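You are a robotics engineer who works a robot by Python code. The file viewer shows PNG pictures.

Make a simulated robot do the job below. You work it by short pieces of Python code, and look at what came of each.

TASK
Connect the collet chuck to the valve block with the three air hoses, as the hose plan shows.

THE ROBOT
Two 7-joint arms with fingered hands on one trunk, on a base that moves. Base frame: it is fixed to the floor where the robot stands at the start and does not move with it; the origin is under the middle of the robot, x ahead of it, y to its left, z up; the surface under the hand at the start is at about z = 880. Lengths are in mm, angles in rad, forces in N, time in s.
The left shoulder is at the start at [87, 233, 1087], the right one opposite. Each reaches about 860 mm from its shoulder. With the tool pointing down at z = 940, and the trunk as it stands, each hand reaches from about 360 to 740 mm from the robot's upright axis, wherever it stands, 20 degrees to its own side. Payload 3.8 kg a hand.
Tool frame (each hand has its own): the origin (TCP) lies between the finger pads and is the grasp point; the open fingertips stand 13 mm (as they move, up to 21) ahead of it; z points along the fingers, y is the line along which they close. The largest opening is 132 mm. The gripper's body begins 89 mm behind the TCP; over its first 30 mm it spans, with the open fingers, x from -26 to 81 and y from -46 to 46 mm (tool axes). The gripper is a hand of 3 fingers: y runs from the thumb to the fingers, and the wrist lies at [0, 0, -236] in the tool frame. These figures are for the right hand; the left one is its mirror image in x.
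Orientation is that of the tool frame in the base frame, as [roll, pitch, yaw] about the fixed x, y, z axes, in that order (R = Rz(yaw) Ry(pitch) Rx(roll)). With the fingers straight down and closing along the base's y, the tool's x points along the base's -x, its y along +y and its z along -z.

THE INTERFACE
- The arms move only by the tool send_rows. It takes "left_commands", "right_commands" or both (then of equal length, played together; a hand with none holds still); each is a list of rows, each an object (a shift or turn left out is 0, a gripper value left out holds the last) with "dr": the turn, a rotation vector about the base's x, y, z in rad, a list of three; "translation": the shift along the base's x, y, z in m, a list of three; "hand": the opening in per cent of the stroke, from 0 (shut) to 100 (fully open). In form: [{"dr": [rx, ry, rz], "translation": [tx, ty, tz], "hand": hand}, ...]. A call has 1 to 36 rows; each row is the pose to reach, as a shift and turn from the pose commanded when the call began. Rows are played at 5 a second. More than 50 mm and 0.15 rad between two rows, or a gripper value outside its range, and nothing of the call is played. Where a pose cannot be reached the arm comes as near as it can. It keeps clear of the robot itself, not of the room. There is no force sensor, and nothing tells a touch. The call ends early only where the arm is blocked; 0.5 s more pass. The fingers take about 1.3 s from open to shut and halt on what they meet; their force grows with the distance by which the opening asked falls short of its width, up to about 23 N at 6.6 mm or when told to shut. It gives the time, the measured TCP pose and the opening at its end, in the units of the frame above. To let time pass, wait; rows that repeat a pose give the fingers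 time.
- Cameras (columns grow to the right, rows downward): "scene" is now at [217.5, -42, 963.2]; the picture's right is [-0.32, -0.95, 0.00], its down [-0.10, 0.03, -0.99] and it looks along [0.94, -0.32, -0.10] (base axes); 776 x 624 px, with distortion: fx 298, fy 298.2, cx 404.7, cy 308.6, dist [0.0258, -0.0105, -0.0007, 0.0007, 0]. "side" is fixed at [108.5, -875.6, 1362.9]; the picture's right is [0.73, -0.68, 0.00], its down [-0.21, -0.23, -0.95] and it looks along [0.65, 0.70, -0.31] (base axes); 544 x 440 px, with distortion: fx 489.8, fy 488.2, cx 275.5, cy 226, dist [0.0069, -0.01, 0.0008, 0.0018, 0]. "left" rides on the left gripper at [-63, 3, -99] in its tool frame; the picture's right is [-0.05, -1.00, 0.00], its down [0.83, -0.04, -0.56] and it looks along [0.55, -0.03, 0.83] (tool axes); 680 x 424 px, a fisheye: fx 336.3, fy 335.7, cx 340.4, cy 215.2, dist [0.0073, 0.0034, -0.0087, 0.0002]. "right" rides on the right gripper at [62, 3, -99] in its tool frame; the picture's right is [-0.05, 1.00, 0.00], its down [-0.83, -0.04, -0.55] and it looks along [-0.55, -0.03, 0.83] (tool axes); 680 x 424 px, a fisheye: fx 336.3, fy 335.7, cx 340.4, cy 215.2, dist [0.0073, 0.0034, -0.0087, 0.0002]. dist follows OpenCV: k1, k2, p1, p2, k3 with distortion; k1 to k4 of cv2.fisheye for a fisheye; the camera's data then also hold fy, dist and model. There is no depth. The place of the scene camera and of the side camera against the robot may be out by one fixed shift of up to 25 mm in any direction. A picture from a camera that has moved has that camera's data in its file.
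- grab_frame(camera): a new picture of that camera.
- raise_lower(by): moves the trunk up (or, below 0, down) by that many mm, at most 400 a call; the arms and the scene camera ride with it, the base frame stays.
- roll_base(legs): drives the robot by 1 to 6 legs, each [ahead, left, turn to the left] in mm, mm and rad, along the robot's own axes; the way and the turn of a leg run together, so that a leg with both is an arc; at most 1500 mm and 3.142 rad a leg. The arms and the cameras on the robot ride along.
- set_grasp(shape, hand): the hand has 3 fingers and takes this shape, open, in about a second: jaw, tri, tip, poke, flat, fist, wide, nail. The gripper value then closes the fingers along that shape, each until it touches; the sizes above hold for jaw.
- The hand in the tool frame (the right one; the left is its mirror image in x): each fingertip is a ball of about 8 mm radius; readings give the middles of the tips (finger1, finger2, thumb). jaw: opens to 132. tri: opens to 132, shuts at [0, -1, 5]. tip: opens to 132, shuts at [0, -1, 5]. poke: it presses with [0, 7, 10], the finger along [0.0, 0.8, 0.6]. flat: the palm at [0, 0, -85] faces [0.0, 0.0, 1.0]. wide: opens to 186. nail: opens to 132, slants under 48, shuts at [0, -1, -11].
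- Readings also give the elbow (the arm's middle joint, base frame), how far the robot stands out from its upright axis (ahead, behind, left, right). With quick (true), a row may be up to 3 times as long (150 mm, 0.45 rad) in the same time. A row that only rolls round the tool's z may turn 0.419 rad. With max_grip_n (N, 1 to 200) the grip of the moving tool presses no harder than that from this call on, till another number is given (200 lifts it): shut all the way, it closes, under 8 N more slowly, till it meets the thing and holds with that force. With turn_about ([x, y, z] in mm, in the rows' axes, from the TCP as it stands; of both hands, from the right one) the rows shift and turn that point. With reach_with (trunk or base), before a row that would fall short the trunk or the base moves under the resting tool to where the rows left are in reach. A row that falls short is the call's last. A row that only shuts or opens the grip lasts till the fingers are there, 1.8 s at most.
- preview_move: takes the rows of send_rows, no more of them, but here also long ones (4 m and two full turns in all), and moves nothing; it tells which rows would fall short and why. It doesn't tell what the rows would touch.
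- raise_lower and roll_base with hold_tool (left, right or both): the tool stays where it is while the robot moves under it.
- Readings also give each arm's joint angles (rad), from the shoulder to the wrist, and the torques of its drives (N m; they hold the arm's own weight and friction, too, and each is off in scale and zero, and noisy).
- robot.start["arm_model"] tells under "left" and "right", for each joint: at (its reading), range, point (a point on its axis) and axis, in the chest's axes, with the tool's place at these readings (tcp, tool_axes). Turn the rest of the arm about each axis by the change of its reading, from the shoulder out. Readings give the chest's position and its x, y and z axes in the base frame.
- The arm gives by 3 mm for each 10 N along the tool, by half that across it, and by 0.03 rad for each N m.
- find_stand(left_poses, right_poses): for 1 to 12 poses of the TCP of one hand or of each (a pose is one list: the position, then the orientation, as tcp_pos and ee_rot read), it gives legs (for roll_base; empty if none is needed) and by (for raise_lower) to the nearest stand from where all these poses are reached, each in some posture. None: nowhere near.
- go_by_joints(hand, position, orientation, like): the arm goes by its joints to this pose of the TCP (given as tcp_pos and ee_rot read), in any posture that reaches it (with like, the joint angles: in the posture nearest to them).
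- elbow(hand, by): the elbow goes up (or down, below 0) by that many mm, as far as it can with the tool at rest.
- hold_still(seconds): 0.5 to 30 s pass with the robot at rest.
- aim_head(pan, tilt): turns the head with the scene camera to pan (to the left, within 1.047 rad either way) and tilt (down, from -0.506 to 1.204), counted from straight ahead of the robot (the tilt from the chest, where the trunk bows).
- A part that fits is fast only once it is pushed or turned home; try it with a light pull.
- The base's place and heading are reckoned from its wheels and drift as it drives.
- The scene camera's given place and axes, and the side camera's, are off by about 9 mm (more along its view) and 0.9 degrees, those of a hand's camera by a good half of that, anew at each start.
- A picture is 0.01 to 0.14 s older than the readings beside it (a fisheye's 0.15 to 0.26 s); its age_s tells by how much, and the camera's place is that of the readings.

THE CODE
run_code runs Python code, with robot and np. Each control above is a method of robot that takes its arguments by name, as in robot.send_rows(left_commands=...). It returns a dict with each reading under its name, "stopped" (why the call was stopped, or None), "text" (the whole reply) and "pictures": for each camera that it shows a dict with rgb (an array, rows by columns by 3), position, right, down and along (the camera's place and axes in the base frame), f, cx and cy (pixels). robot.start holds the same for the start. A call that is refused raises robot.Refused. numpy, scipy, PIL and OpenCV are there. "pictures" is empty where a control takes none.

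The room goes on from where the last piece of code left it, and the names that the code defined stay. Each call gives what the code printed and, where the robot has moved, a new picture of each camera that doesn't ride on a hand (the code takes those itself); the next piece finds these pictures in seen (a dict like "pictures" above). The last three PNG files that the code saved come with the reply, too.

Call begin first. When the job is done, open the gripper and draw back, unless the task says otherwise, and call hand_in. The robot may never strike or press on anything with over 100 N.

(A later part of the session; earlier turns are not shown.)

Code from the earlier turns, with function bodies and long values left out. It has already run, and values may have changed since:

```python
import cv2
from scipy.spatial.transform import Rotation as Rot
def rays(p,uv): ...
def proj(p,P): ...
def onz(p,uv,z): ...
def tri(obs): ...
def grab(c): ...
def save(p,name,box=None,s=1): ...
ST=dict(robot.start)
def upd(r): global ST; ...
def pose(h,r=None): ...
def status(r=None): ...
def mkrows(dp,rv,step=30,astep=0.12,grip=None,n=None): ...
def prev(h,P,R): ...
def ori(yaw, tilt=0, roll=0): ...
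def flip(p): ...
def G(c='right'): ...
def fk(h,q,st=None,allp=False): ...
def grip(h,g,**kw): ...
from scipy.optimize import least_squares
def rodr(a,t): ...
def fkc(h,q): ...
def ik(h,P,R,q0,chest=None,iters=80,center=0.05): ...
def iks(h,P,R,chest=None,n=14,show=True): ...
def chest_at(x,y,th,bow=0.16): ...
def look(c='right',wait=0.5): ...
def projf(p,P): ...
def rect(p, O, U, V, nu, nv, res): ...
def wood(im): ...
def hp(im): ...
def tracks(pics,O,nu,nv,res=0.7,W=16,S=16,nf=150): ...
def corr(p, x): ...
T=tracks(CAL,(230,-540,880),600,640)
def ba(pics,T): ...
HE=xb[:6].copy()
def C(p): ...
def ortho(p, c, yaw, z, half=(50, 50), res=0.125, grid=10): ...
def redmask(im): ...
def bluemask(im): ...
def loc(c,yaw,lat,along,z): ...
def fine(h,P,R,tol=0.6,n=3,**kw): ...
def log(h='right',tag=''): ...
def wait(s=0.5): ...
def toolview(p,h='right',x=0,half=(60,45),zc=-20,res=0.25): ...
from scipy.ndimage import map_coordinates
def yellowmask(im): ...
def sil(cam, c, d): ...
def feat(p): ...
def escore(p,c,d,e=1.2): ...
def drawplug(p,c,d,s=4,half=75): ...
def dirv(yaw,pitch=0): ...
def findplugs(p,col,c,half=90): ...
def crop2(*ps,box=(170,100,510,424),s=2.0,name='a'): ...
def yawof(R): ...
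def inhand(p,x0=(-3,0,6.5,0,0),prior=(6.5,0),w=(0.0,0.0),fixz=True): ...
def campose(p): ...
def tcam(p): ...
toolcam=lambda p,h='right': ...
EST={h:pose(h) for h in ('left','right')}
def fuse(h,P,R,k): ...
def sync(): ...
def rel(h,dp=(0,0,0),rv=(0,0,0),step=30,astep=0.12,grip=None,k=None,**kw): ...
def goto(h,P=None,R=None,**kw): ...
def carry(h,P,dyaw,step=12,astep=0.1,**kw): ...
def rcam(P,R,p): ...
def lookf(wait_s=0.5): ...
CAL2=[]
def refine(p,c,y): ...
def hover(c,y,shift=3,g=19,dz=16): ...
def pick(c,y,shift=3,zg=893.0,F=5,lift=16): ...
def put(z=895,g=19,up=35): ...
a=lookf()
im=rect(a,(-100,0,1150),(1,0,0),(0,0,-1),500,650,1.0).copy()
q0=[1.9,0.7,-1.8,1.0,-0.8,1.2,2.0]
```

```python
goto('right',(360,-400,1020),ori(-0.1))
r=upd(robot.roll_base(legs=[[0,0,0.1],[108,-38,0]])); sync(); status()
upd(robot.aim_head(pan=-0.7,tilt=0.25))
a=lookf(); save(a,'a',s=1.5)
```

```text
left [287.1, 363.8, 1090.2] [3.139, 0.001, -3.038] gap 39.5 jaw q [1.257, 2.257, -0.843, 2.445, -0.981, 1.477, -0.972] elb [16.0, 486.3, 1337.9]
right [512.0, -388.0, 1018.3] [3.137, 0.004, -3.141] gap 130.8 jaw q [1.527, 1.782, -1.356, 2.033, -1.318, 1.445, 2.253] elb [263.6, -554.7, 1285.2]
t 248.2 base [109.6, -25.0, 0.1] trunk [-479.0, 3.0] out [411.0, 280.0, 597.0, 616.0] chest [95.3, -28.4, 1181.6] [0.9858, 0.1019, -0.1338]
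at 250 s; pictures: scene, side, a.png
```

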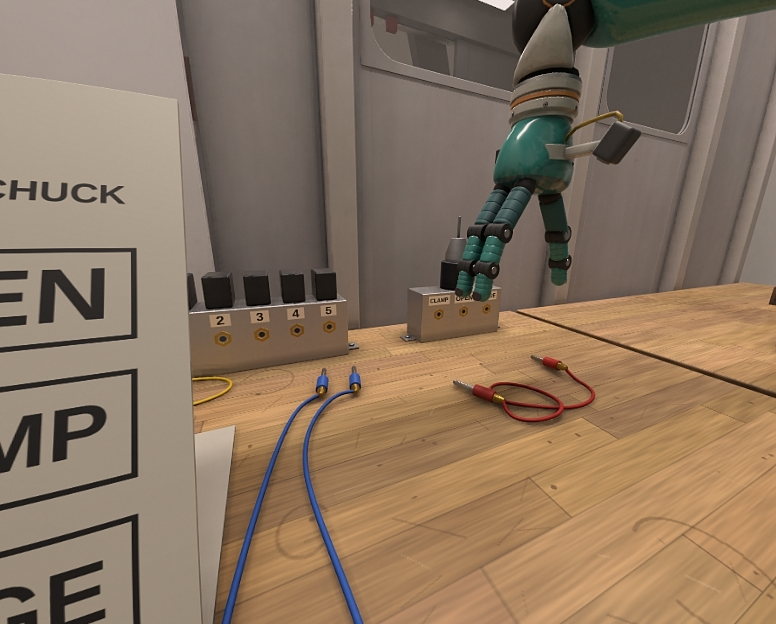

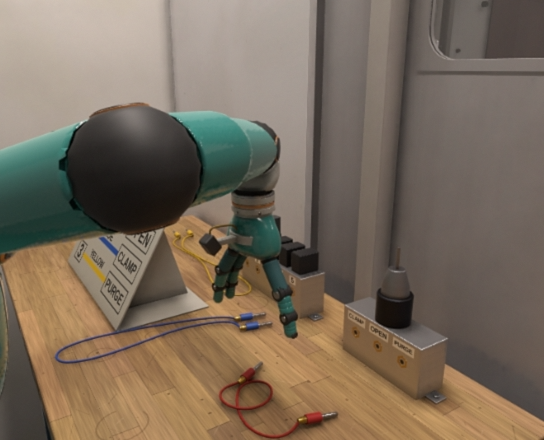

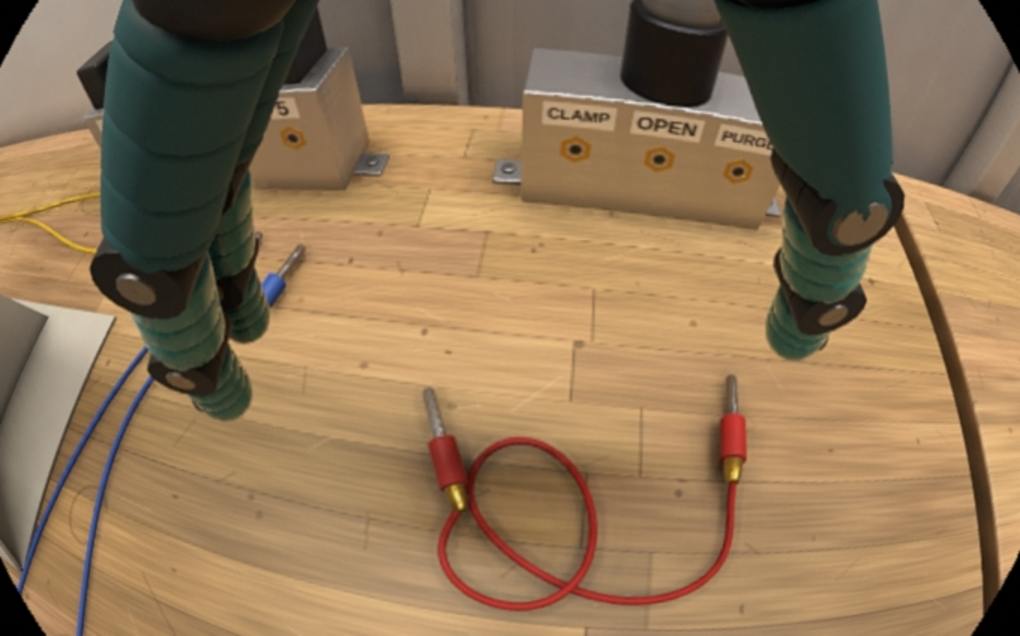

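```python
SV=[a]
for P,R in [((590,-460,960),ori(-0.17,0.3)),((630,-470,950),ori(-0.17,0.0)),((600,-530,950),ori(0.35,0.3)),((620,-400,950),ori(-0.6,0.45)),((600,-470,1040),ori(-0.17,0.1)),((600,-330,980),ori(0.5,0.3)),((660,-270,960),ori(0.7,0.3)),((660,-215,950),ori(0.1,0.2,0.25)),((640,-230,1030),ori(0.3,0.1,0.2)),((660,-260,1000),ori(1.35,0.3))]:
    goto('right',P,R,astep=0.12); SV.append(lookf())
status()
save(np.vstack([np.hstack([SV[i]['rgb'] for i in (1,2)]),np.hstack([SV[i]['rgb'] for i in (7,8)])]),'a')
save(SV[-1],'b',s=2)
```

```text
left [287.3, 363.5, 1090.4] [3.139, -0.001, -3.037] gap 39.5 jaw q [1.251, 2.251, -0.843, 2.445, -0.984, 1.477, -0.97] elb [14.3, 483.1, 1335.3]
right [660.5, -259.3, 998.4] [-3.14, 0.3, -1.789] gap 130.8 jaw q [1.08, 1.091, -0.567, 1.517, -1.595, 1.663, 0.897] elb [396.5, -472.4, 1136.6]
t 270.7 base [109.8, -25.1, 0.1] trunk [-479.0, 3.0] out [607.0, 280.0, 598.0, 551.0] chest [95.9, -28.2, 1182.0] [0.9862, 0.102, -0.1303]
at 271 s; pictures: scene, side, a.png, b.png
```

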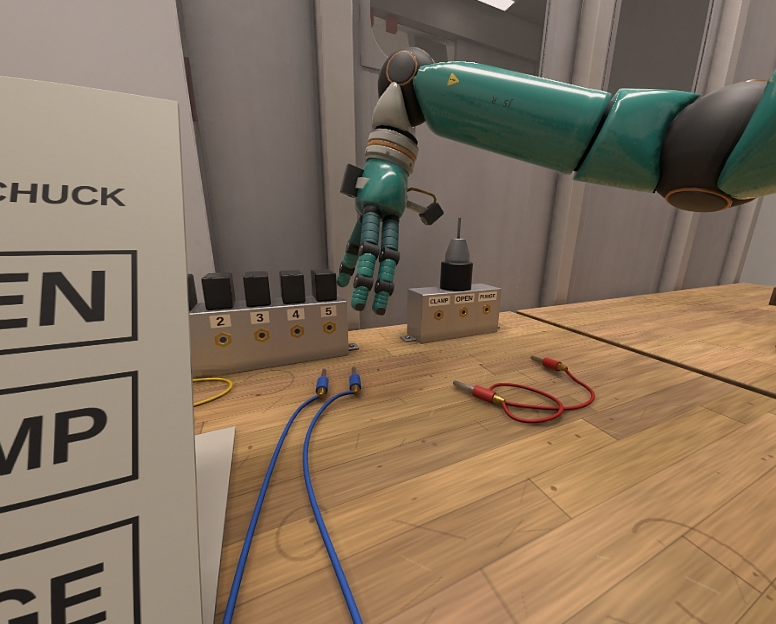

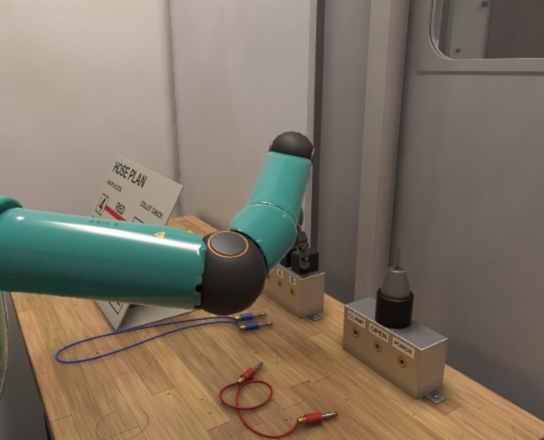

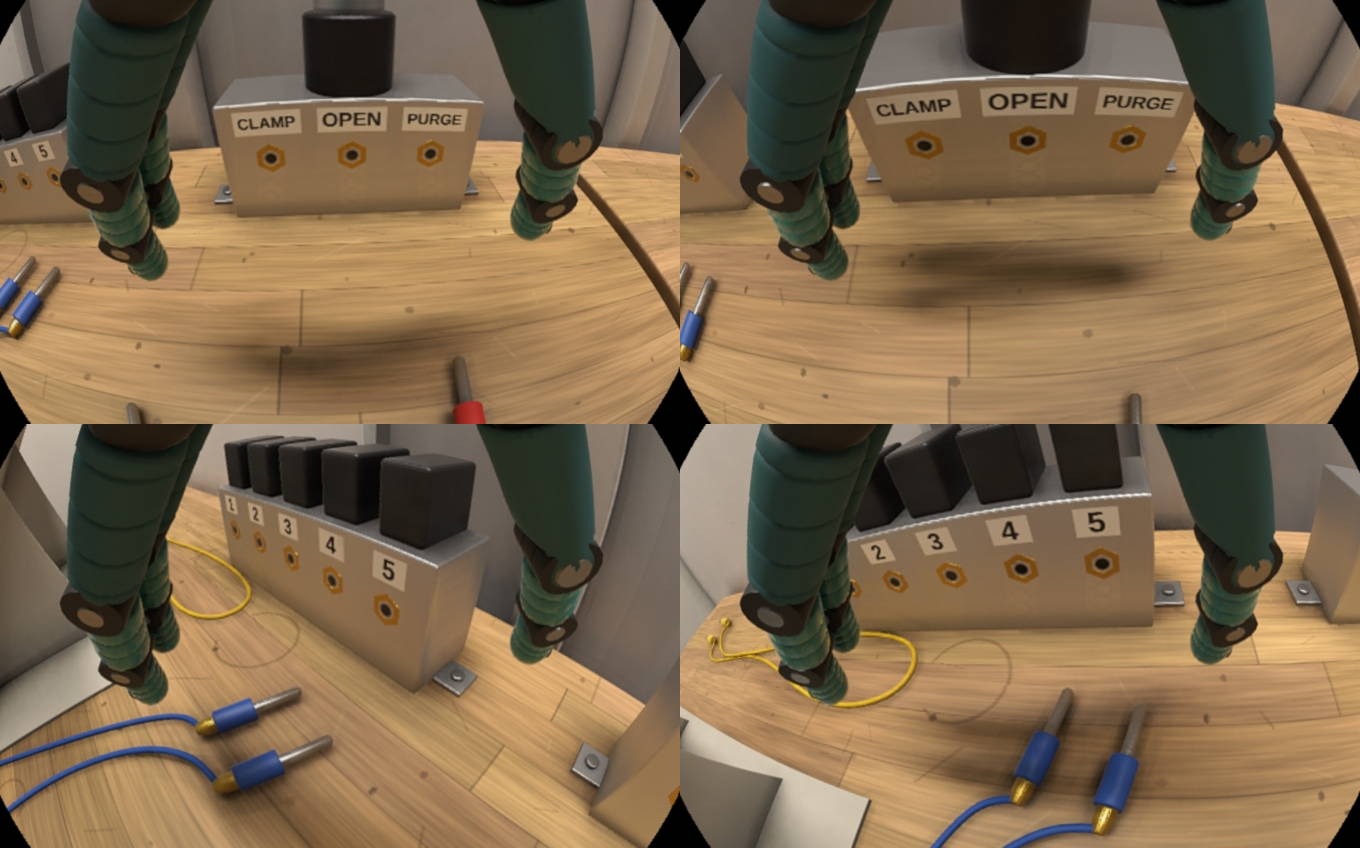

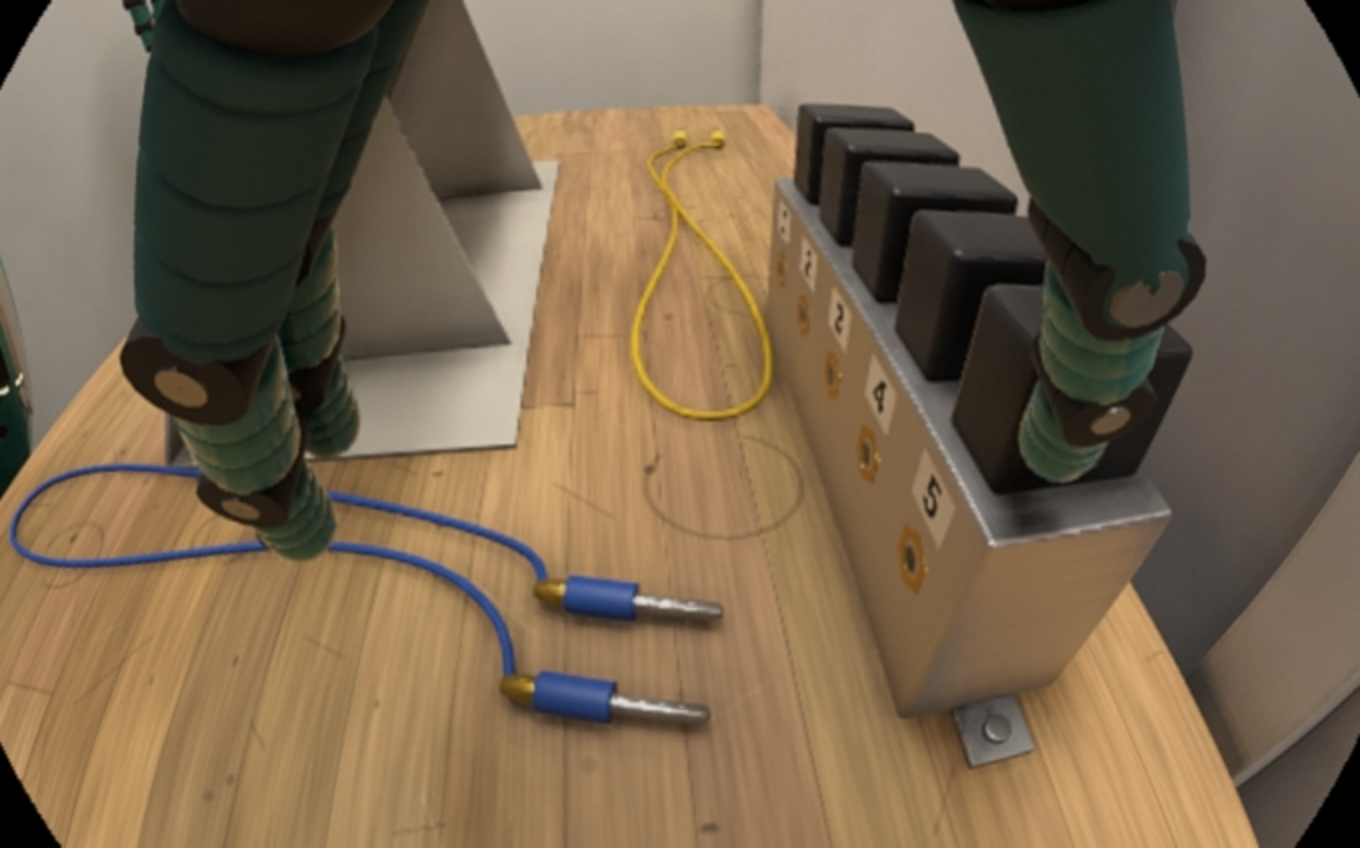

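```python
goto('right',(600,-300,1020),None); goto('right',(580,-330,1020),ori(0.0))
def face(p,P,yaw,half=20,res=0.2):
    U=np.array([np.sin(yaw),-np.cos(yaw),0]); V=np.array([0,0,-1.]); n=int(2*half/res)+1
    return rect(p,np.array(P)-half*U-half*V,U,V,n,n,res),U,V
def findhole(p,P,yaw,search=8):
    res=0.25; half=search+8
    u0=projf(p,P)[0]; H,W=p['rgb'].shape[:2]
    if not(8<u0[0]<W-8 and 8<u0[1]<H-8): return None
    im,U,V=face(p,P,yaw,half,res); f=im.astype(np.float32)
    n=int(8/res); yy,xx=np.mgrid[-n:n+1,-n:n+1]*res; rr=np.hypot(xx,yy)
    g=f.mean(2); t=np.clip((rr-3.3)/1.0+0.5,0,1).astype(np.float32); k=int(5.5/res)
    c=cv2.matchTemplate(g,t[n-k:n+k+1,n-k:n+k+1],cv2.TM_CCOEFF_NORMED)[n-k:-(n-k),n-k:-(n-k)]
    o=(f[...,0]-f[...,2])/(f.sum(2)+20); ring=((rr>6.3)&(rr<8)).astype(np.float32); ring/=ring.sum()
    b=cv2.matchTemplate(o,ring,cv2.TM_CCORR)
    s=c*(b>0.22); j,i=np.unravel_index(s.argmax(),s.shape)
    if s[j,i]<0.7 or min(i,j)<1 or max(i,j)>=s.shape[0]-1: return None
    di=0.5*(c[j,i-1]-c[j,i+1])/(c[j,i-1]-2*c[j,i]+c[j,i+1]); dj=0.5*(c[j-1,i]-c[j+1,i])/(c[j-1,i]-2*c[j,i]+c[j+1,i])
    Q=np.array(P)+((i+di)*res-search)*U+((j+dj)*res-search)*V
    return projf(p,Q)[0],Q,s[j,i]
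PT={}
for n,o in {'clamp':[(1,(271,158)),(2,(244,145))],'open':[(1,(352,155)),(2,(347,141))],'purge':[(1,(430,154)),(2,(448,140))],'5':[(7,(386,186)),(8,(422,140))],'4':[(7,(332,157)),(8,(340,145))],'3':[(7,(291,134)),(8,(271,151))]}.items():
    PT[n]=tri([(SV[i],np.array(u)) for i,u in o])[0]
PT['2']=2*PT['3']-PT['4']; PT['1']=2*PT['2']-PT['3']; print(PT)
OB={}
for it in range(2):
  for n in PT:
    ob=[]
    for i,p in enumerate(SV):
        f=findhole(p,PT[n],-0.17)
        if f: ob.append((i,f[0]))
    OB[n]=ob
    if len(ob)>=3:
        PT[n],e=tri([(SV[i],u) for i,u in ob])
        if it: print(n,PT[n],[i for i,_ in ob],np.linalg.norm(e,axis=1))
save(np.hstack([face(SV[i],PT['open'],-0.17,15,0.075)[0] for i in (1,2,3,4)]),'a')
```

```text
{'clamp': array([ 698.249, -433.676,  928.51 ]), 'open': array([ 689.069, -485.158,  928.552]), 'purge': array([ 681.274, -537.387,  927.806]), '5': array([ 727.366, -248.93 ,  930.554]), '4': array([ 735.113, -204.437,  930.173]), '3': array([ 741.443, -161.53 ,  931.411]), '2': array([ 747.774, -118.623,  932.65 ]), '1': array([754.104, -75.716, 933.888])}
clamp [ 697.692 -433.724  929.056] [0, 1, 2, 3, 4, 5, 6, 9] [1.417 0.738 1.075 1.403 1.158 1.245 1.062 2.237]
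open [ 688.669 -484.953  929.131] [0, 1, 2, 3, 4, 5, 6] [1.251 0.879 0.906 1.072 1.203 1.276 1.788]
purge [ 679.667 -536.209  929.259] [0, 1, 2, 3, 4, 5] [1.073 0.725 1.279 0.923 1.177 0.893]
5 [ 727.995 -248.318  929.731] [0, 1, 2, 4, 5, 6, 7, 8, 9, 10] [1.475 1.115 0.949 0.134 1.07  0.537 0.946 2.592 2.017 0.043]
4 [ 735.727 -204.01   929.592] [1, 5, 6, 7, 8, 9, 10] [1.355 0.823 0.319 1.168 2.515 1.589 0.412]
3 [ 743.081 -159.838  929.853] [5, 6, 7, 8, 9, 10] [0.619 0.49  1.383 2.059 1.482 0.642]
2 [ 750.503 -115.377  929.919] [6, 7, 8, 9, 10] [0.695 1.233 1.998 1.213 0.639]
1 [759.167 -68.672 928.511] [6, 7, 9, 10] [0.094 0.75  1.073 0.697]
at 275 s; pictures: scene, side, a.png
```

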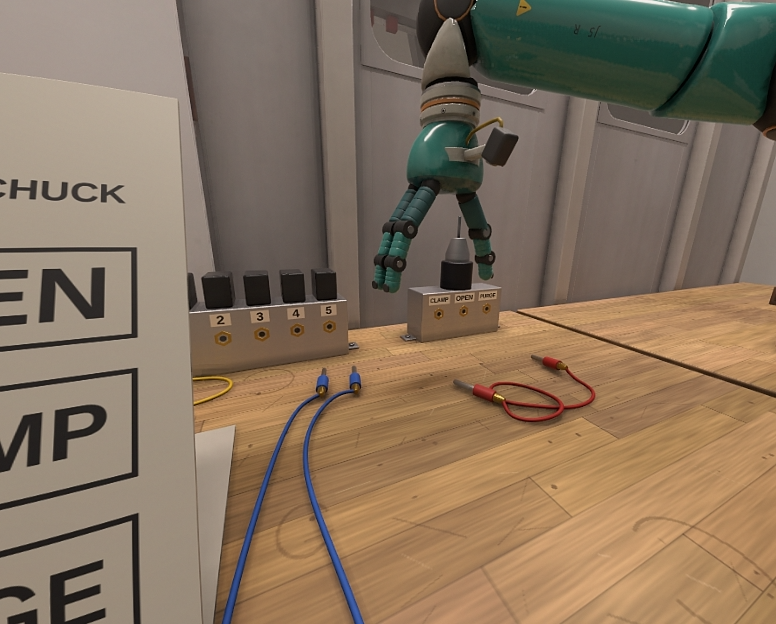

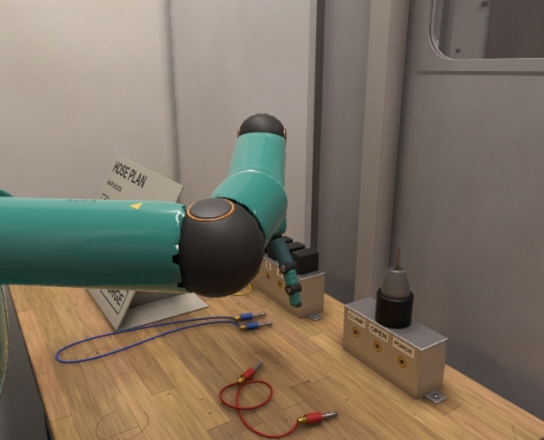

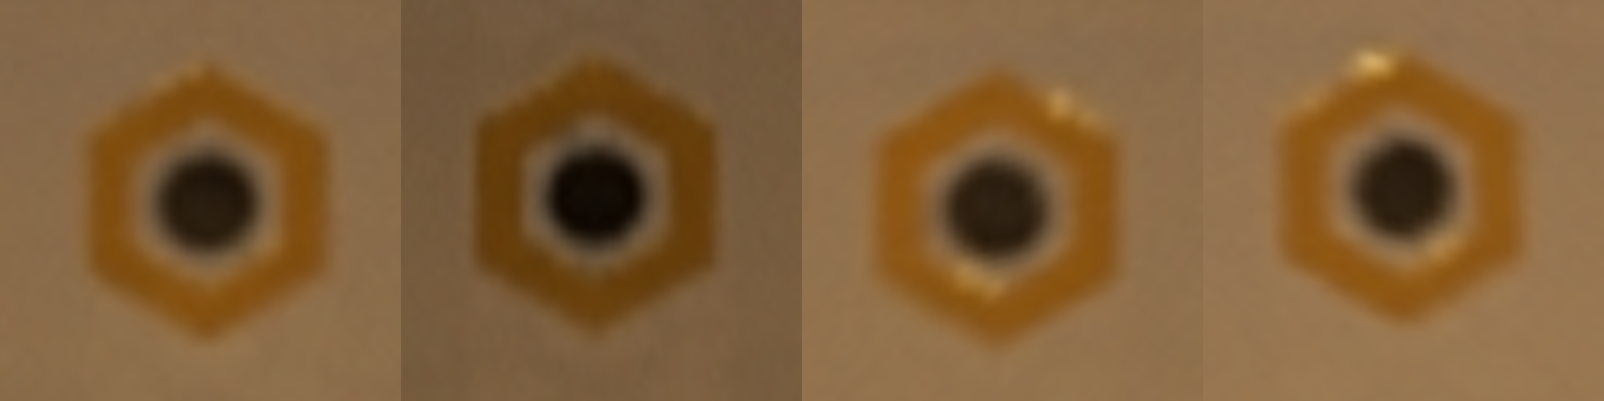

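```python
SVr=[rcam(*p['est'],p) for p in SV]
T2=tracks(SV,(470,-600,880),420,760,nf=120)
print(len(T2))
def portmodel(x):
    # x: chuck xy,yaw,pitch ; valve xy,yaw,pitch ; z
    o={}
    u=np.array([-np.sin(x[2]),np.cos(x[2])])
    for k,n in zip((1,0,-1),('clamp','open','purge')): o[n]=np.r_[x[:2]+k*x[3]*u,x[8]]
    u=np.array([-np.sin(x[6]),np.cos(x[6])])
    for k in range(1,6): o[str(k)]=np.r_[x[4:6]+(3-k)*x[7]*u,x[8]]
    return o
pics=CAL2+SVr; n0=len(CAL2); TT=T+[(t[0],[(b+n0,u) for b,u in t[1]]) for t in T2]; n=len(pics)
idx=[[k for k,t in enumerate(TT) for b,_ in t[1] if b==a] for a in range(n)]
uvs=[np.array([u for t in TT for b,u in t[1] if b==a]).reshape(-1,2) for a in range(n)]
def res(x):
    pm=portmodel(x[7:16]); pts=np.c_[x[16+6*n:].reshape(-1,2),np.full(len(TT),x[6])]; o=[]
    cs=[corr(pics[a],x[:6]+x[16+6*a:22+6*a]) for a in range(n)]
    for a in range(n):
        if len(idx[a]): o.append((projf(cs[a],pts[idx[a]])-uvs[a]).ravel()/0.4)
    for k in OB:
        for i,u in OB[k]: o.append((projf(cs[i+n0],pm[k])[0]-u)/0.3)
    o.append((x[16:16+6*n].reshape(n,6)/[0.6,0.6,0.6,0.002,0.002,0.002]).ravel()); o.append(x[:6]/[5,5,5,.01,.01,.01])
    return np.concatenate(o)
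x0=np.r_[HE,880,688.7,-485,-0.17,52,743,-160,-0.17,45,929.5,np.zeros(6*n),np.array([t[0][:2] for t in TT]).ravel()]
s=least_squares(res,x0,loss='soft_l1',x_scale='jac',max_nfev=20)
sd=np.sqrt(np.diag(np.linalg.inv(s.jac.T@s.jac)))
print(s.x[:3],s.x[3:6]*1000,s.x[6:16]); print(sd[:16]); print(np.median(np.abs(s.fun)))
print(s.x[16:16+6*n].reshape(n,6)[n0:]*[1,1,1,1000,1000,1000])
XB=s.x
```

```text
69
[-1.861 -1.106  1.912] [ 2.02  -6.596 -9.76 ] [ 880.104  688.566 -484.95    -0.17    52.004  742.926 -159.928   -0.17    44.981  929.468]
[0.285 0.575 0.731 0.001 0.001 0.002 0.976 0.535 0.441 0.004 0.161 0.679 0.651 0.003 0.169 0.943]
1.4675539769726953
[[ 0.08  -0.144 -0.067  0.492  0.252  0.323]
 [-0.062 -0.046 -0.047  0.211 -0.15   0.499]
 [ 0.168  0.088 -0.068 -0.521  0.654 -0.471]
 [ 0.008 -0.075 -0.104  0.363  0.04   0.442]
 [ 0.075  0.139 -0.15  -0.716  0.198 -0.484]
 [-0.242  0.109 -0.452 -0.552 -0.703  0.174]
 [-0.121  0.117 -0.322 -0.299 -0.28   1.237]
 [ 0.044 -0.032 -0.054  0.167  0.258  0.75 ]
 [ 0.017  0.666 -0.142 -3.066  0.158  0.963]
 [ 0.006  0.642  0.019 -2.085  0.09   2.112]
 [-0.115 -0.011 -0.055  0.065 -0.457  1.305]]
at 275 s; pictures: none, as the robot has not moved
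```

```python
x=x0.copy(); w=np.ones(len(res(x)))
for it in range(8):
    r0=res(x); J=np.zeros((len(r0),len(x)))
    for j in range(len(x)):
        d=np.zeros(len(x)); d[j]=1e-5; J[:,j]=(res(x+d)-r0)/1e-5
    if it>1: w=1/np.sqrt(1+(r0/2)**2); w[-6*n-6:]=1
    x-=np.linalg.lstsq(J*w[:,None],r0*w,rcond=None)[0]
    print(it,np.median(np.abs(res(x))))
sd=np.sqrt(np.diag(np.linalg.inv((J*w[:,None]).T@(J*w[:,None]))))
print(x[:3],x[3:6]*1000,x[6:16]); print(sd[:16])
print(x[16:16+6*n].reshape(n,6)[n0:]*[1,1,1,1000,1000,1000])
XB=x.copy()
```

```text
0 0.2379691358790481
1 0.23545093524077743
2 0.20615569572512982
3 0.20232633425061924
4 0.2002939391748034
5 0.2003196600083612
6 0.20022570309293997
7 0.19966468040248486
[-2.107 -1.149  1.225] [ 2.034 -4.092 -6.523] [ 880.042  687.596 -485.424   -0.17    51.895  743.255 -160.072   -0.169   45.079  929.918]
[0.222 0.485 0.652 0.001 0.001 0.001 0.854 0.453 0.38  0.002 0.116 0.542 0.565 0.002 0.127 0.822]
[[ 0.307 -1.032  0.178  0.671  0.129 -0.671]
 [-0.423 -0.323  0.505  0.422  0.894  0.134]
 [ 0.459  0.385  0.324  0.27   1.899 -0.592]
 [-0.197 -0.425 -0.33   0.203  1.495 -0.519]
 [ 0.824  0.124  0.523 -0.252 -0.995 -0.652]
 [-0.463  0.085 -0.417 -0.738 -0.915 -0.871]
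 [-0.496  0.115 -0.647  0.116  0.559  1.469]
 [ 0.375 -0.472  0.056  0.374  0.696 -0.161]
 [-0.42   0.743 -0.046 -1.707  1.297 -1.986]
 [-0.262  0.565  0.537 -1.342  1.073  1.385]
 [ 0.161 -0.169 -0.503  1.409 -1.92   1.326]]
at 275 s; pictures: none, as the robot has not moved
```

```python
HE=XB[:6].copy(); ZT=880.0; PT=portmodel(XB[7:16]); YP=-0.17; NP_=dirv(YP); LAT=np.array([-np.sin(YP),np.cos(YP),0])
VW=[corr(pics[a],XB[:6]+XB[16+6*a:22+6*a]) for a in range(n)]
DIM=dict(hl=12.25,tip=41.25,rs=6.5,rp=3.15,rb=4.7)
def sil(cam,c,d,D=None):
    D=D or DIM
    d=d/np.linalg.norm(d); v=c-cam; n=np.cross(d,v); n/=np.linalg.norm(n); u=np.cross(n,d)
    if u@v>0: u=-u
    P=[];N=[];K=[]
    for s in np.linspace(-10,10,9):
        for sg in (-1,1): P.append(c+d*s+sg*D['rs']*n);N.append(sg*n);K.append(0)
    for s in np.linspace(21,36,10):
        for sg in (-1,1): P.append(c+d*s+sg*D['rp']*n);N.append(sg*n);K.append(1)
    ct=c+d*(D['tip']-D['rp']); vv=ct-cam; vv/=np.linalg.norm(vv); w=d-(d@vv)*vv; w/=np.linalg.norm(w)
    for a in np.linspace(-1,1,9):
        m=w*np.cos(a)+n*np.sin(a); P.append(ct+D['rp']*m);N.append(m);K.append(2)
    for a in np.linspace(-0.8,0.8,7):
        P.append(c+d*D['hl']+D['rs']*(u*np.cos(a)+n*np.sin(a)));N.append(d);K.append(3)
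    for a in np.linspace(-0.8,0.8,7):
        P.append(c-d*D['hl']+D['rb']*(u*np.cos(a)+n*np.sin(a)));N.append(-d);K.append(4)
    return np.array(P),np.array(N),np.array(K)
def edges(p,c,d,R=2.5):
    # nearest strong edge along the normal for each silhouette point: offset in px and strength
    P,N,K=sil(p['position'],c,d); a=projf(p,P); b=projf(p,P+0.3*N); n=b-a; sc=np.linalg.norm(n,axis=1)/0.3; n/=np.linalg.norm(n,axis=1)[:,None]
    ts=np.arange(-R,R+0.01,0.125); F=feat(p); g=0
    X=a[:,None]+ts[None,:,None]*n[:,None]
    for k in range(3):
        f=lambda o:map_coordinates(F[...,k],(X+o*n[:,None]).reshape(-1,2)[:,::-1].T,order=1).reshape(len(a),-1)
        g=g+(f(1.0)-f(-1.0))**2
    g=np.sqrt(g); m=g.max(1,keepdims=True); ww=np.clip(g-0.7*m,0,None)
    return (ww*ts).sum(1)/(ww.sum(1)+1e-9),m[:,0],K,sc,a,n
for i,cc,col in [(n0+10,(630,-235),'blue'),(n0+8,(630,-235),'blue'),(9,(343,-262),'red'),(8,(343,-262),'red'),(3,(343,-262),'red'),(n0,(535,-440),'red')]:
    for c,y,s in findplugs(VW[i],col,cc):
        o,m,K,sc,_,_=edges(VW[i],c,dirv(y))
        print(i,c,round(y,3),'offs mm',np.array([np.median((o/sc)[K==k]) for k in range(5)]),'px/mm',np.array([np.median(sc[K==k]) for k in range(5)]).round(1))
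```

```text
20 [ 628.34 -241.49  886.5 ] -0.395 offs mm [ 0.176 -1.338  0.43   0.03   0.265] px/mm [1.6 1.6 1.6 1.7 1.6]
20 [ 643.666 -205.349  886.5  ] -0.378 offs mm [ 0.131 -1.32  -0.133  0.198  0.093] px/mm [1.4 1.5 1.5 1.5 1.4]
18 [ 628.437 -242.012  886.5  ] -0.405 offs mm [ 0.361 -0.146  0.634 -0.154 -0.029] px/mm [2.2 2.1 2.  2.1 2.3]
18 [ 644.008 -205.934  886.5  ] -0.406 offs mm [ 0.371 -0.098  0.402 -0.299  0.082] px/mm [2.1 1.9 1.9 2.  2.1]
9 [ 336.911 -278.838  886.5  ] 2.715 offs mm [ 0.248 -0.109  0.419 -0.243 -0.003] px/mm [2.  1.9 1.8 1.8 2. ]
9 [ 353.205 -243.179  886.5  ] 2.709 offs mm [ 0.184 -0.068  0.467 -0.235 -0.092] px/mm [2.  1.9 1.8 1.8 2. ]
8 [ 336.684 -278.715  886.5  ] 2.713 offs mm [ 0.186 -0.092  0.159 -0.317 -0.143] px/mm [1.7 1.6 1.5 1.3 1.5]
8 [ 352.795 -243.052  886.5  ] 2.715 offs mm [ 0.152 -0.04   0.189 -0.435 -0.346] px/mm [1.7 1.6 1.5 1.3 1.5]
3 [ 337.155 -278.971  886.5  ] 2.713 offs mm [ 0.144 -0.079  0.517 -0.328  0.052] px/mm [1.5 1.5 1.4 1.4 1.5]
3 [ 353.396 -243.321  886.5  ] 2.713 offs mm [ 0.098 -0.229  0.436 -0.289  0.001] px/mm [1.5 1.5 1.4 1.4 1.5]
10 [ 525.865 -500.974  886.5  ] 2.896 offs mm [ 0.169 -1.223 -0.381  0.074 -0.284] px/mm [1.3 1.3 1.4 1.3 1.2]
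10 [ 523.456 -357.184  886.5  ] 0.259 offs mm [ 0.093 -0.253  0.24  -0.35  -0.091] px/mm [1.4 1.3 1.3 1.3 1.4]
at 275 s; pictures: none, as the robot has not moved
```

```python
DIM.update(hl=12.05,tip=41.7,rs=6.68,rp=3.08)
def fitplug(p,cd,x0,sig,iters=6):
    # cd(x)->(c,d); Gaussian prior x0,sig
    x=np.array(x0,float); x0=x.copy(); sig=np.array(sig,float)
    for it in range(iters):
        o,m,K,sc,a,n=edges(p,*cd(x),R=4 if it<2 else 2.0)
        J=np.zeros((len(o),len(x)))
        for j in range(len(x)):
            dx=np.zeros(len(x)); dx[j]=1e-3
            J[:,j]=((projf(p,sil(p['position'],*cd(x+dx))[0])-a)*n).sum(1)/1e-3
        w=np.clip(m/8,0,1)*np.where(K==0,0.35,1)/0.6; dx=np.zeros(len(x))
        for _ in range(5):
            w2=w/np.sqrt(1+((o-J@dx)/(2 if it<2 else 0.6))**2)
            A=np.vstack([J*w2[:,None],np.diag(1/sig)]); b=np.r_[o*w2,(x0-x)/sig]
            dx=np.linalg.lstsq(A,b,rcond=None)[0]
        x+=dx
    return x,np.sqrt(np.diag(np.linalg.inv(A.T@A))),np.median(np.abs(o))
def cdh(x): return np.array(x[:3]),np.array([-np.cos(x[3])*np.cos(x[4]),np.sin(x[3])*np.cos(x[4]),-np.sin(x[4])])  # x3: to the left, x4: up
def hand_plug(p,z=7.0,sz=0.3,x0=None,sp=0.15):
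    q=tcam(p); q['_f']=feat(p)
    if x0 is None:
        c,d,s,_=inhand(p,x0=(-3,0,z,0,0)); x0=[c[0],c[1],z,np.arcsin(d[1]),0]
    x0=list(x0); x0[2]=z
    x,sd,e=fitplug(q,cdh,x0,[5,5,sz,0.2,sp]); c,d=cdh(x)
    return dict(x=x,sd=sd,e=e,c=c,d=d,tip=c+d*DIM['tip'],q=q)
def showhp(h): print('plug c',h['c'].round(2),'yaw %.3f pitch %.3f'%tuple(h['x'][3:5]),'tip',h['tip'].round(2),'e %.2f'%h['e'])
upd(robot.elbow(hand='right',by=80)); sync(); status()
goto('right',(520,-490,950),ori(-0.22),grip=30)
a=lookf(); c,y,s=refine(a,np.array([525.9,-501,886.5]),-0.24); print(c,y,s)
c,y,a=hover(c,y)
ps=pick(c,y); crop2(*ps,s=1.6)
for p in ps:
    for z in (6,8): showhp(hand_plug(p,z))
```

```text
left [287.2, 363.4, 1090.7] [3.137, 0.001, -3.038] gap 39.5 jaw q [1.26, 2.262, -0.841, 2.445, -0.977, 1.477, -0.976] elb [16.0, 482.1, 1338.0]
right [579.7, -331.3, 1020.7] [-3.141, -0.002, 3.141] gap 130.8 jaw q [1.564, 1.504, -1.319, 1.827, -1.353, 1.518, 2.342] elb [344.8, -517.9, 1265.7]
t 276.0 base [109.8, -25.1, 0.1] trunk [-479.0, 3.0] out [484.0, 280.0, 596.0, 587.0] chest [96.8, -29.0, 1181.1] [0.9853, 0.1019, -0.1375]
[ 525.744 -501.018  886.5  ] -0.2798787112537716 3.4589216709136963
refined [1.764 1.23  0.   ] -0.0099676627609806 3.0171844959259033
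down [-1.547  0.184  1.016] [-1.033 -2.269  0.7  ]
gap 11.3 [[12.3, 12.1, 4.7], [-11.8, 12.5, 5.3], [-0.3, -13.6, 4.6]]
plug c [-0.87  0.7   6.02] yaw -0.003 pitch -0.151 tip [-42.1    0.57  12.28] e 0.24
plug c [-2.1   0.58  7.94] yaw -0.001 pitch -0.135 tip [-43.42   0.54  13.54] e 0.26
plug c [-0.41  0.19  6.04] yaw -0.010 pitch -0.145 tip [-41.67  -0.21  12.08] e 0.35
plug c [-1.64  0.12  7.97] yaw -0.010 pitch -0.129 tip [-42.99  -0.28  13.35] e 0.39
plug c [-0.39  0.18  6.12] yaw -0.006 pitch -0.157 tip [-41.58  -0.06  12.64] e 0.32
plug c [-1.6   0.1   8.04] yaw -0.006 pitch -0.141 tip [-42.88  -0.13  13.91] e 0.23
at 287 s; pictures: scene, side, a.png
```

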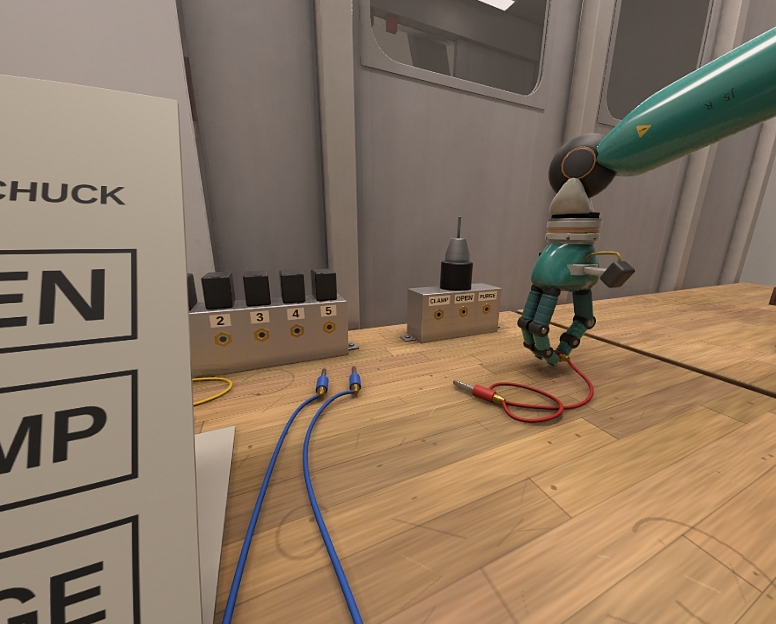

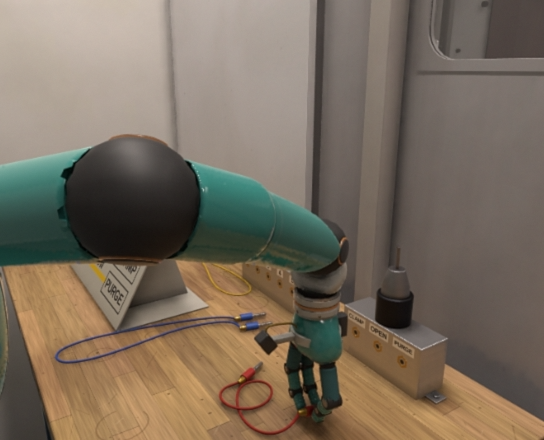

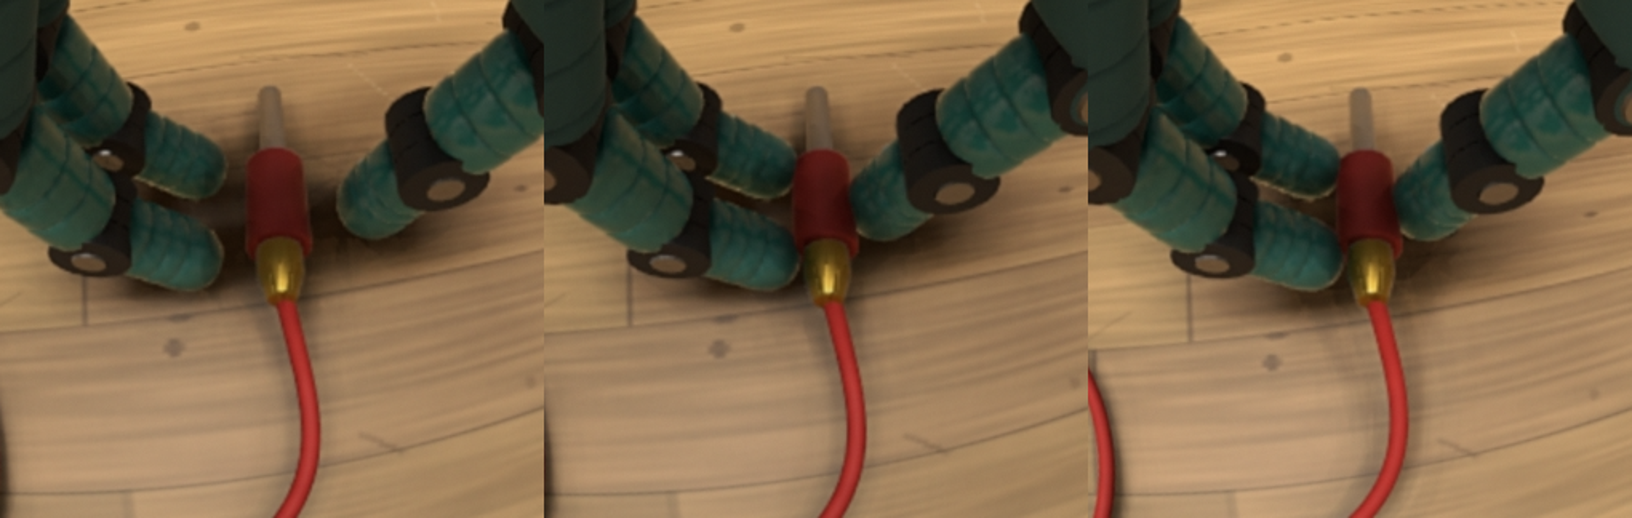

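```python
UF=-LAT; VF=np.array([0,0,-1.])
def gray(im): 
    f=im.astype(np.float32); return np.dstack([f.mean(2),f[...,0]-f[...,2]])
def patch(p,Q,half,res=0.25):
    n=int(round(2*half/res))+1
    return rect(p,Q-half*UF-half*VF,UF,VF,n,n,res)
PATCH={}
def addref(p,names):
    for nme in names:
        P=PT[nme]; L=[]
        if nme in ('clamp','open','purge'): offs=[(0,0,8),(0,-6,5),(-17,-22,7),(0,-22,7),(17,-22,7)]
        else: offs=[(0,0,8),(0,-6,5),(0,-22,10),(-6,-18,6),(6,-18,6)]
        for u,v,h in offs:
            Q=P+u*UF+v*VF; L.append((Q,h,patch(p,Q,h)))
        PATCH[nme]=L
def track(p,names,S=4,thr=0.8):
    obs=[]
    for nme in names:
        for Q,h,t in PATCH.get(nme,[]):
            u0=projf(p,Q)[0]
            if not(15<u0[0]<665 and 15<u0[1]<410): continue
            im=patch(p,Q,h+S); c=cv2.matchTemplate(gray(im),gray(t),cv2.TM_CCOEFF_NORMED)
            j,i=np.unravel_index(c.argmax(),c.shape)
            if c[j,i]<thr or min(i,j)<1 or max(i,j)>=c.shape[0]-1: continue
            di=0.5*(c[j,i-1]-c[j,i+1])/(c[j,i-1]-2*c[j,i]+c[j,i+1]); dj=0.5*(c[j-1,i]-c[j+1,i])/(c[j-1,i]-2*c[j,i]+c[j+1,i])
            obs.append((Q,projf(p,Q+((i+di)*0.25-S)*UF+((j+dj)*0.25-S)*VF)[0]))
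    return obs
def locate(p,names,sp=0.8):
    # p from lookf; returns tool pose refined against the block's face
    P,R=p['est']; x=np.zeros(6); cam=lambda x:corr(rcam(P+x[:3],Rot.from_rotvec(x[3:])*R,p),HE)
    for it in range(2):
        obs=track(cam(x),names,S=5 if it==0 else 2)
        if not obs: print('no track'); return P,R,p
        Q=np.array([o[0] for o in obs]); U=np.array([o[1] for o in obs]); w=np.ones((len(Q),1))
        for k in range(3):
            f=lambda x:np.r_[(w*(projf(cam(x),Q)-U)).ravel()/0.35,x/[sp,sp,sp,0.002,0.002,0.002]]
            x=least_squares(f,x,method='lm').x; e=np.linalg.norm(projf(cam(x),Q)-U,axis=1); w=(1/np.sqrt(1+(e/0.6)**2))[:,None]
    p['nobs']=(len(obs),round(float(np.median(e)),2),x[:3].round(2))
    return P+x[:3],Rot.from_rotvec(x[3:])*R,cam(x)
addref(VW[n0+2],['clamp','open','purge'])
def levelR(d,roll=0):
    # tool orientation that lays the in-hand direction d along the port axis
    R=ori(YP,0,roll); v=R.apply(d); ax=np.cross(v,NP_)
    return Rot.from_rotvec(ax/np.linalg.norm(ax)*np.arccos(v@NP_))*R
def measure(port,names,hp0,show=True):
    p=lookf(); P,R,cam=locate(p,names); h=hand_plug(p,hp0['x'][2],0.3,hp0['x'])
    tip=P+R.apply(h['tip']); e=tip-PT[port]; d=R.apply(h['d'])
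    m=dict(p=p,P=P,R=R,cam=cam,h=h,e=np.array([e@NP_,e@LAT,e[2]]),ang=np.array([d@LAT,d[2]]))
    if show: print('tip along/left/up',m['e'].round(2),'dir',m['ang'].round(3),'inhand',h['c'].round(2),h['x'][3:].round(3),h['tip'].round(2),'gap',ST['right_finger_gap'],p.get('nobs'))
    return m
def W(a,l=0,u=0): return a*NP_+l*LAT+np.array([0,0,u])
def zoom(m,s=4,box=(280,85,410,265)):
    im=m['p']['rgb'][box[1]:box[3],box[0]:box[2]]; return cv2.resize(im,None,fx=s,fy=s,interpolation=cv2.INTER_CUBIC)
grip('right',0,max_grip_n=9)
rel('right',(0,0,30),step=8)
hp0=hand_plug(lookf(),4.8); showhp(hp0)
R=levelR(hp0['d']); P=PT['open']-W(45)-R.apply(hp0['tip'])
goto('right',P,R,step=12,astep=0.06)
CH=['clamp','open','purge']
m1=measure('open',CH,hp0)
R=levelR(m1['h']['d']); goto('right',PT['open']-W(20)-R.apply(m1['h']['tip']),R,step=5)
m2=measure('open',CH,hp0)
save(m2['p'],'a',s=1.6); save(drawplug(m2['h']['q'],m2['h']['c'],m2['h']['d'],s=5),'b')
```

```text
plug c [0.4  0.32 4.94] yaw -0.011 pitch -0.141 tip [-40.89  -0.13  10.78] e 0.26
tip along/left/up [-43.72   0.09  -2.13] dir [ 0.008 -0.012] inhand [0.33 0.25 5.03] [ 0.001 -0.151] [-40.9    0.29  11.29] gap 10.6 (12, 0.11, array([ 0.48, -0.58, -0.79]))
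tip along/left/up [-19.72  -0.45  -0.13] dir [ 0.004 -0.005] inhand [0.38 0.26 5.01] [ 0.001 -0.156] [-40.82   0.31  11.47] gap 10.6 (9, 0.09, array([ 0.17, -0.15,  0.16]))
at 293 s; pictures: scene, side, a.png, b.png
```

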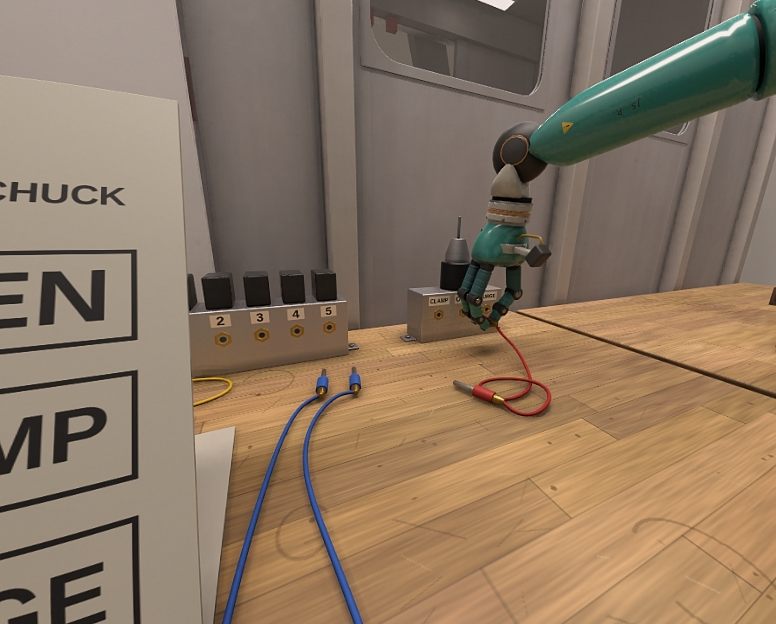

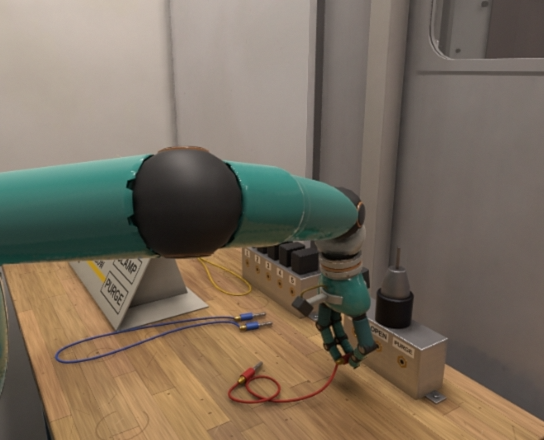

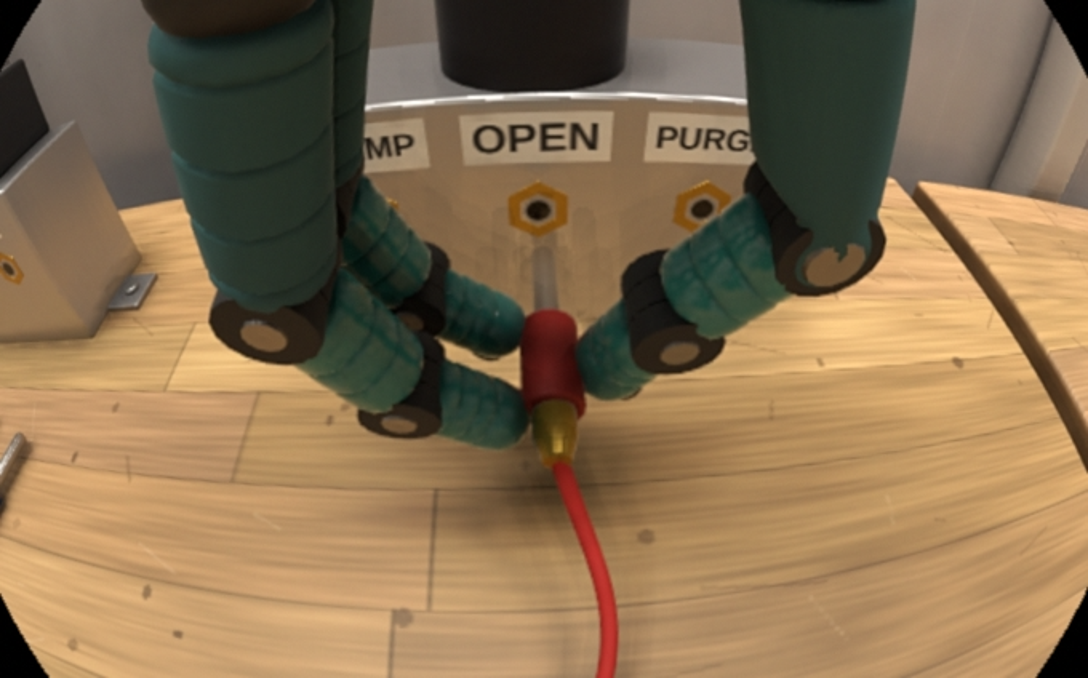

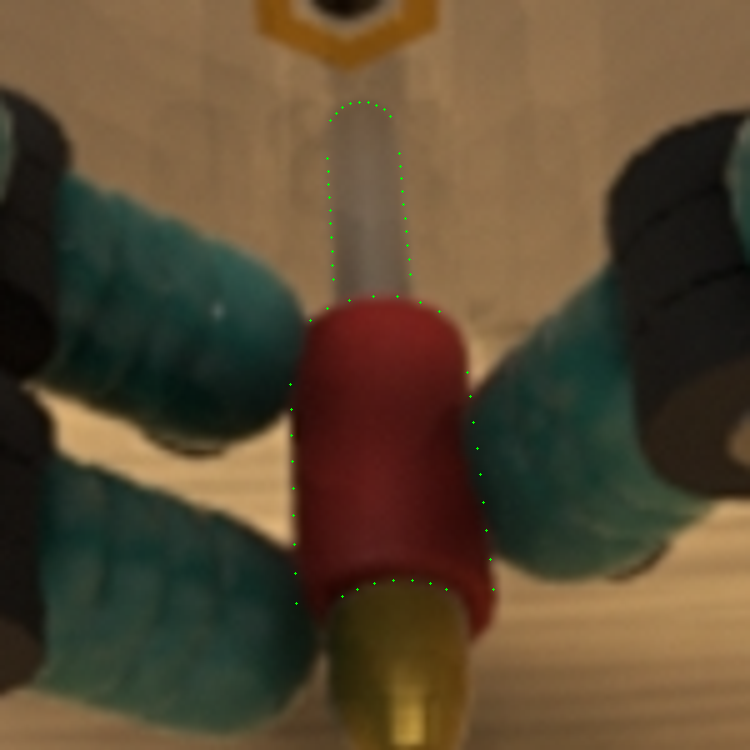

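```python
def advance(port,names,hp,targets,m,corr_upto=0,off=(0,0),slipmax=1.5):
    out=[]
    for t in targets:
        e=m['P']+m['R'].apply(hp['tip'])-PT[port]; ea,el,eu=e@NP_,e@LAT-off[0],e[2]-off[1]
        g=0.8 if ea<corr_upto else 0
        rel('right',W(t-ea,-g*el,-g*eu),step=2 if t<-3 else 1,k=0.1)
        m=measure(port,names,hp); out.append(m)
        e=m['P']+m['R'].apply(hp['tip'])-PT[port]
        print('     target',t,'rigid tip',np.array([e@NP_,e@LAT,e[2]]).round(2),'tq',ST['right_joint torques'][:5])
        if np.linalg.norm(m['h']['c']-hp['c'])>slipmax: print('SLIP'); break
    return out
hp=m1['h']
ms=advance('open',CH,hp,[-10,-4,-1.5,1.5,4.5],m2)
save(np.hstack([zoom(m,3,(285,110,400,280)) for m in ms]),'a')
```

```text
tip along/left/up [-9.93  0.35  0.54] dir [0.003 0.007] inhand [0.25 0.23 5.12] [ 0.    -0.144] [-41.02   0.25  11.12] gap 10.6 (8, 0.06, array([ 0.35, -0.23, -0.07]))
     target -10 rigid tip [-10.03   0.39   0.35] tq [7.9, 6.35, 6.02, -1.11, 0.02]
tip along/left/up [-4.83  0.61  0.26] dir [0.006 0.007] inhand [0.23 0.25 5.12] [ 0.002 -0.144] [-41.04   0.33  11.1 ] gap 10.6 (7, 0.11, array([-0.39,  0.01, -0.04]))
     target -4 rigid tip [-4.94  0.57  0.05] tq [7.84, 6.51, 6.18, -1.13, -0.01]
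tip along/left/up [-1.21 -0.28 -0.92] dir [0.006 0.005] inhand [0.28 0.23 5.1 ] [ 0.002 -0.145] [-40.98   0.3   11.14] gap 10.6 (7, 0.19, array([-0.14, -0.59, -1.15]))
     target -1.5 rigid tip [-1.27 -0.29 -1.09] tq [8.16, 6.4, 6.28, -1.06, 0.0]
tip along/left/up [ 2.04 -0.17  2.92] dir [0.011 0.053] inhand [-0.28  0.22  5.08] [ 0.006 -0.097] [-41.78   0.48   9.14] gap 10.6 (5, 0.11, array([-0.28, -0.42, -0.48]))
     target 1.5 rigid tip [ 1.48 -0.36  0.66] tq [8.12, 6.18, 6.24, -1.09, 0.0]
tip along/left/up [ 4.63 -0.08  0.69] dir [0.016 0.006] inhand [0.26 0.21 5.12] [ 0.011 -0.144] [-41.01   0.67  11.11] gap 10.6 (5, 0.14, array([-0.12, -0.33, -0.76]))
     target 4.5 rigid tip [ 4.55 -0.46  0.49] tq [8.18, 6.6, 6.07, -1.14, -0.06]
at 302 s; pictures: scene, side, a.png
```

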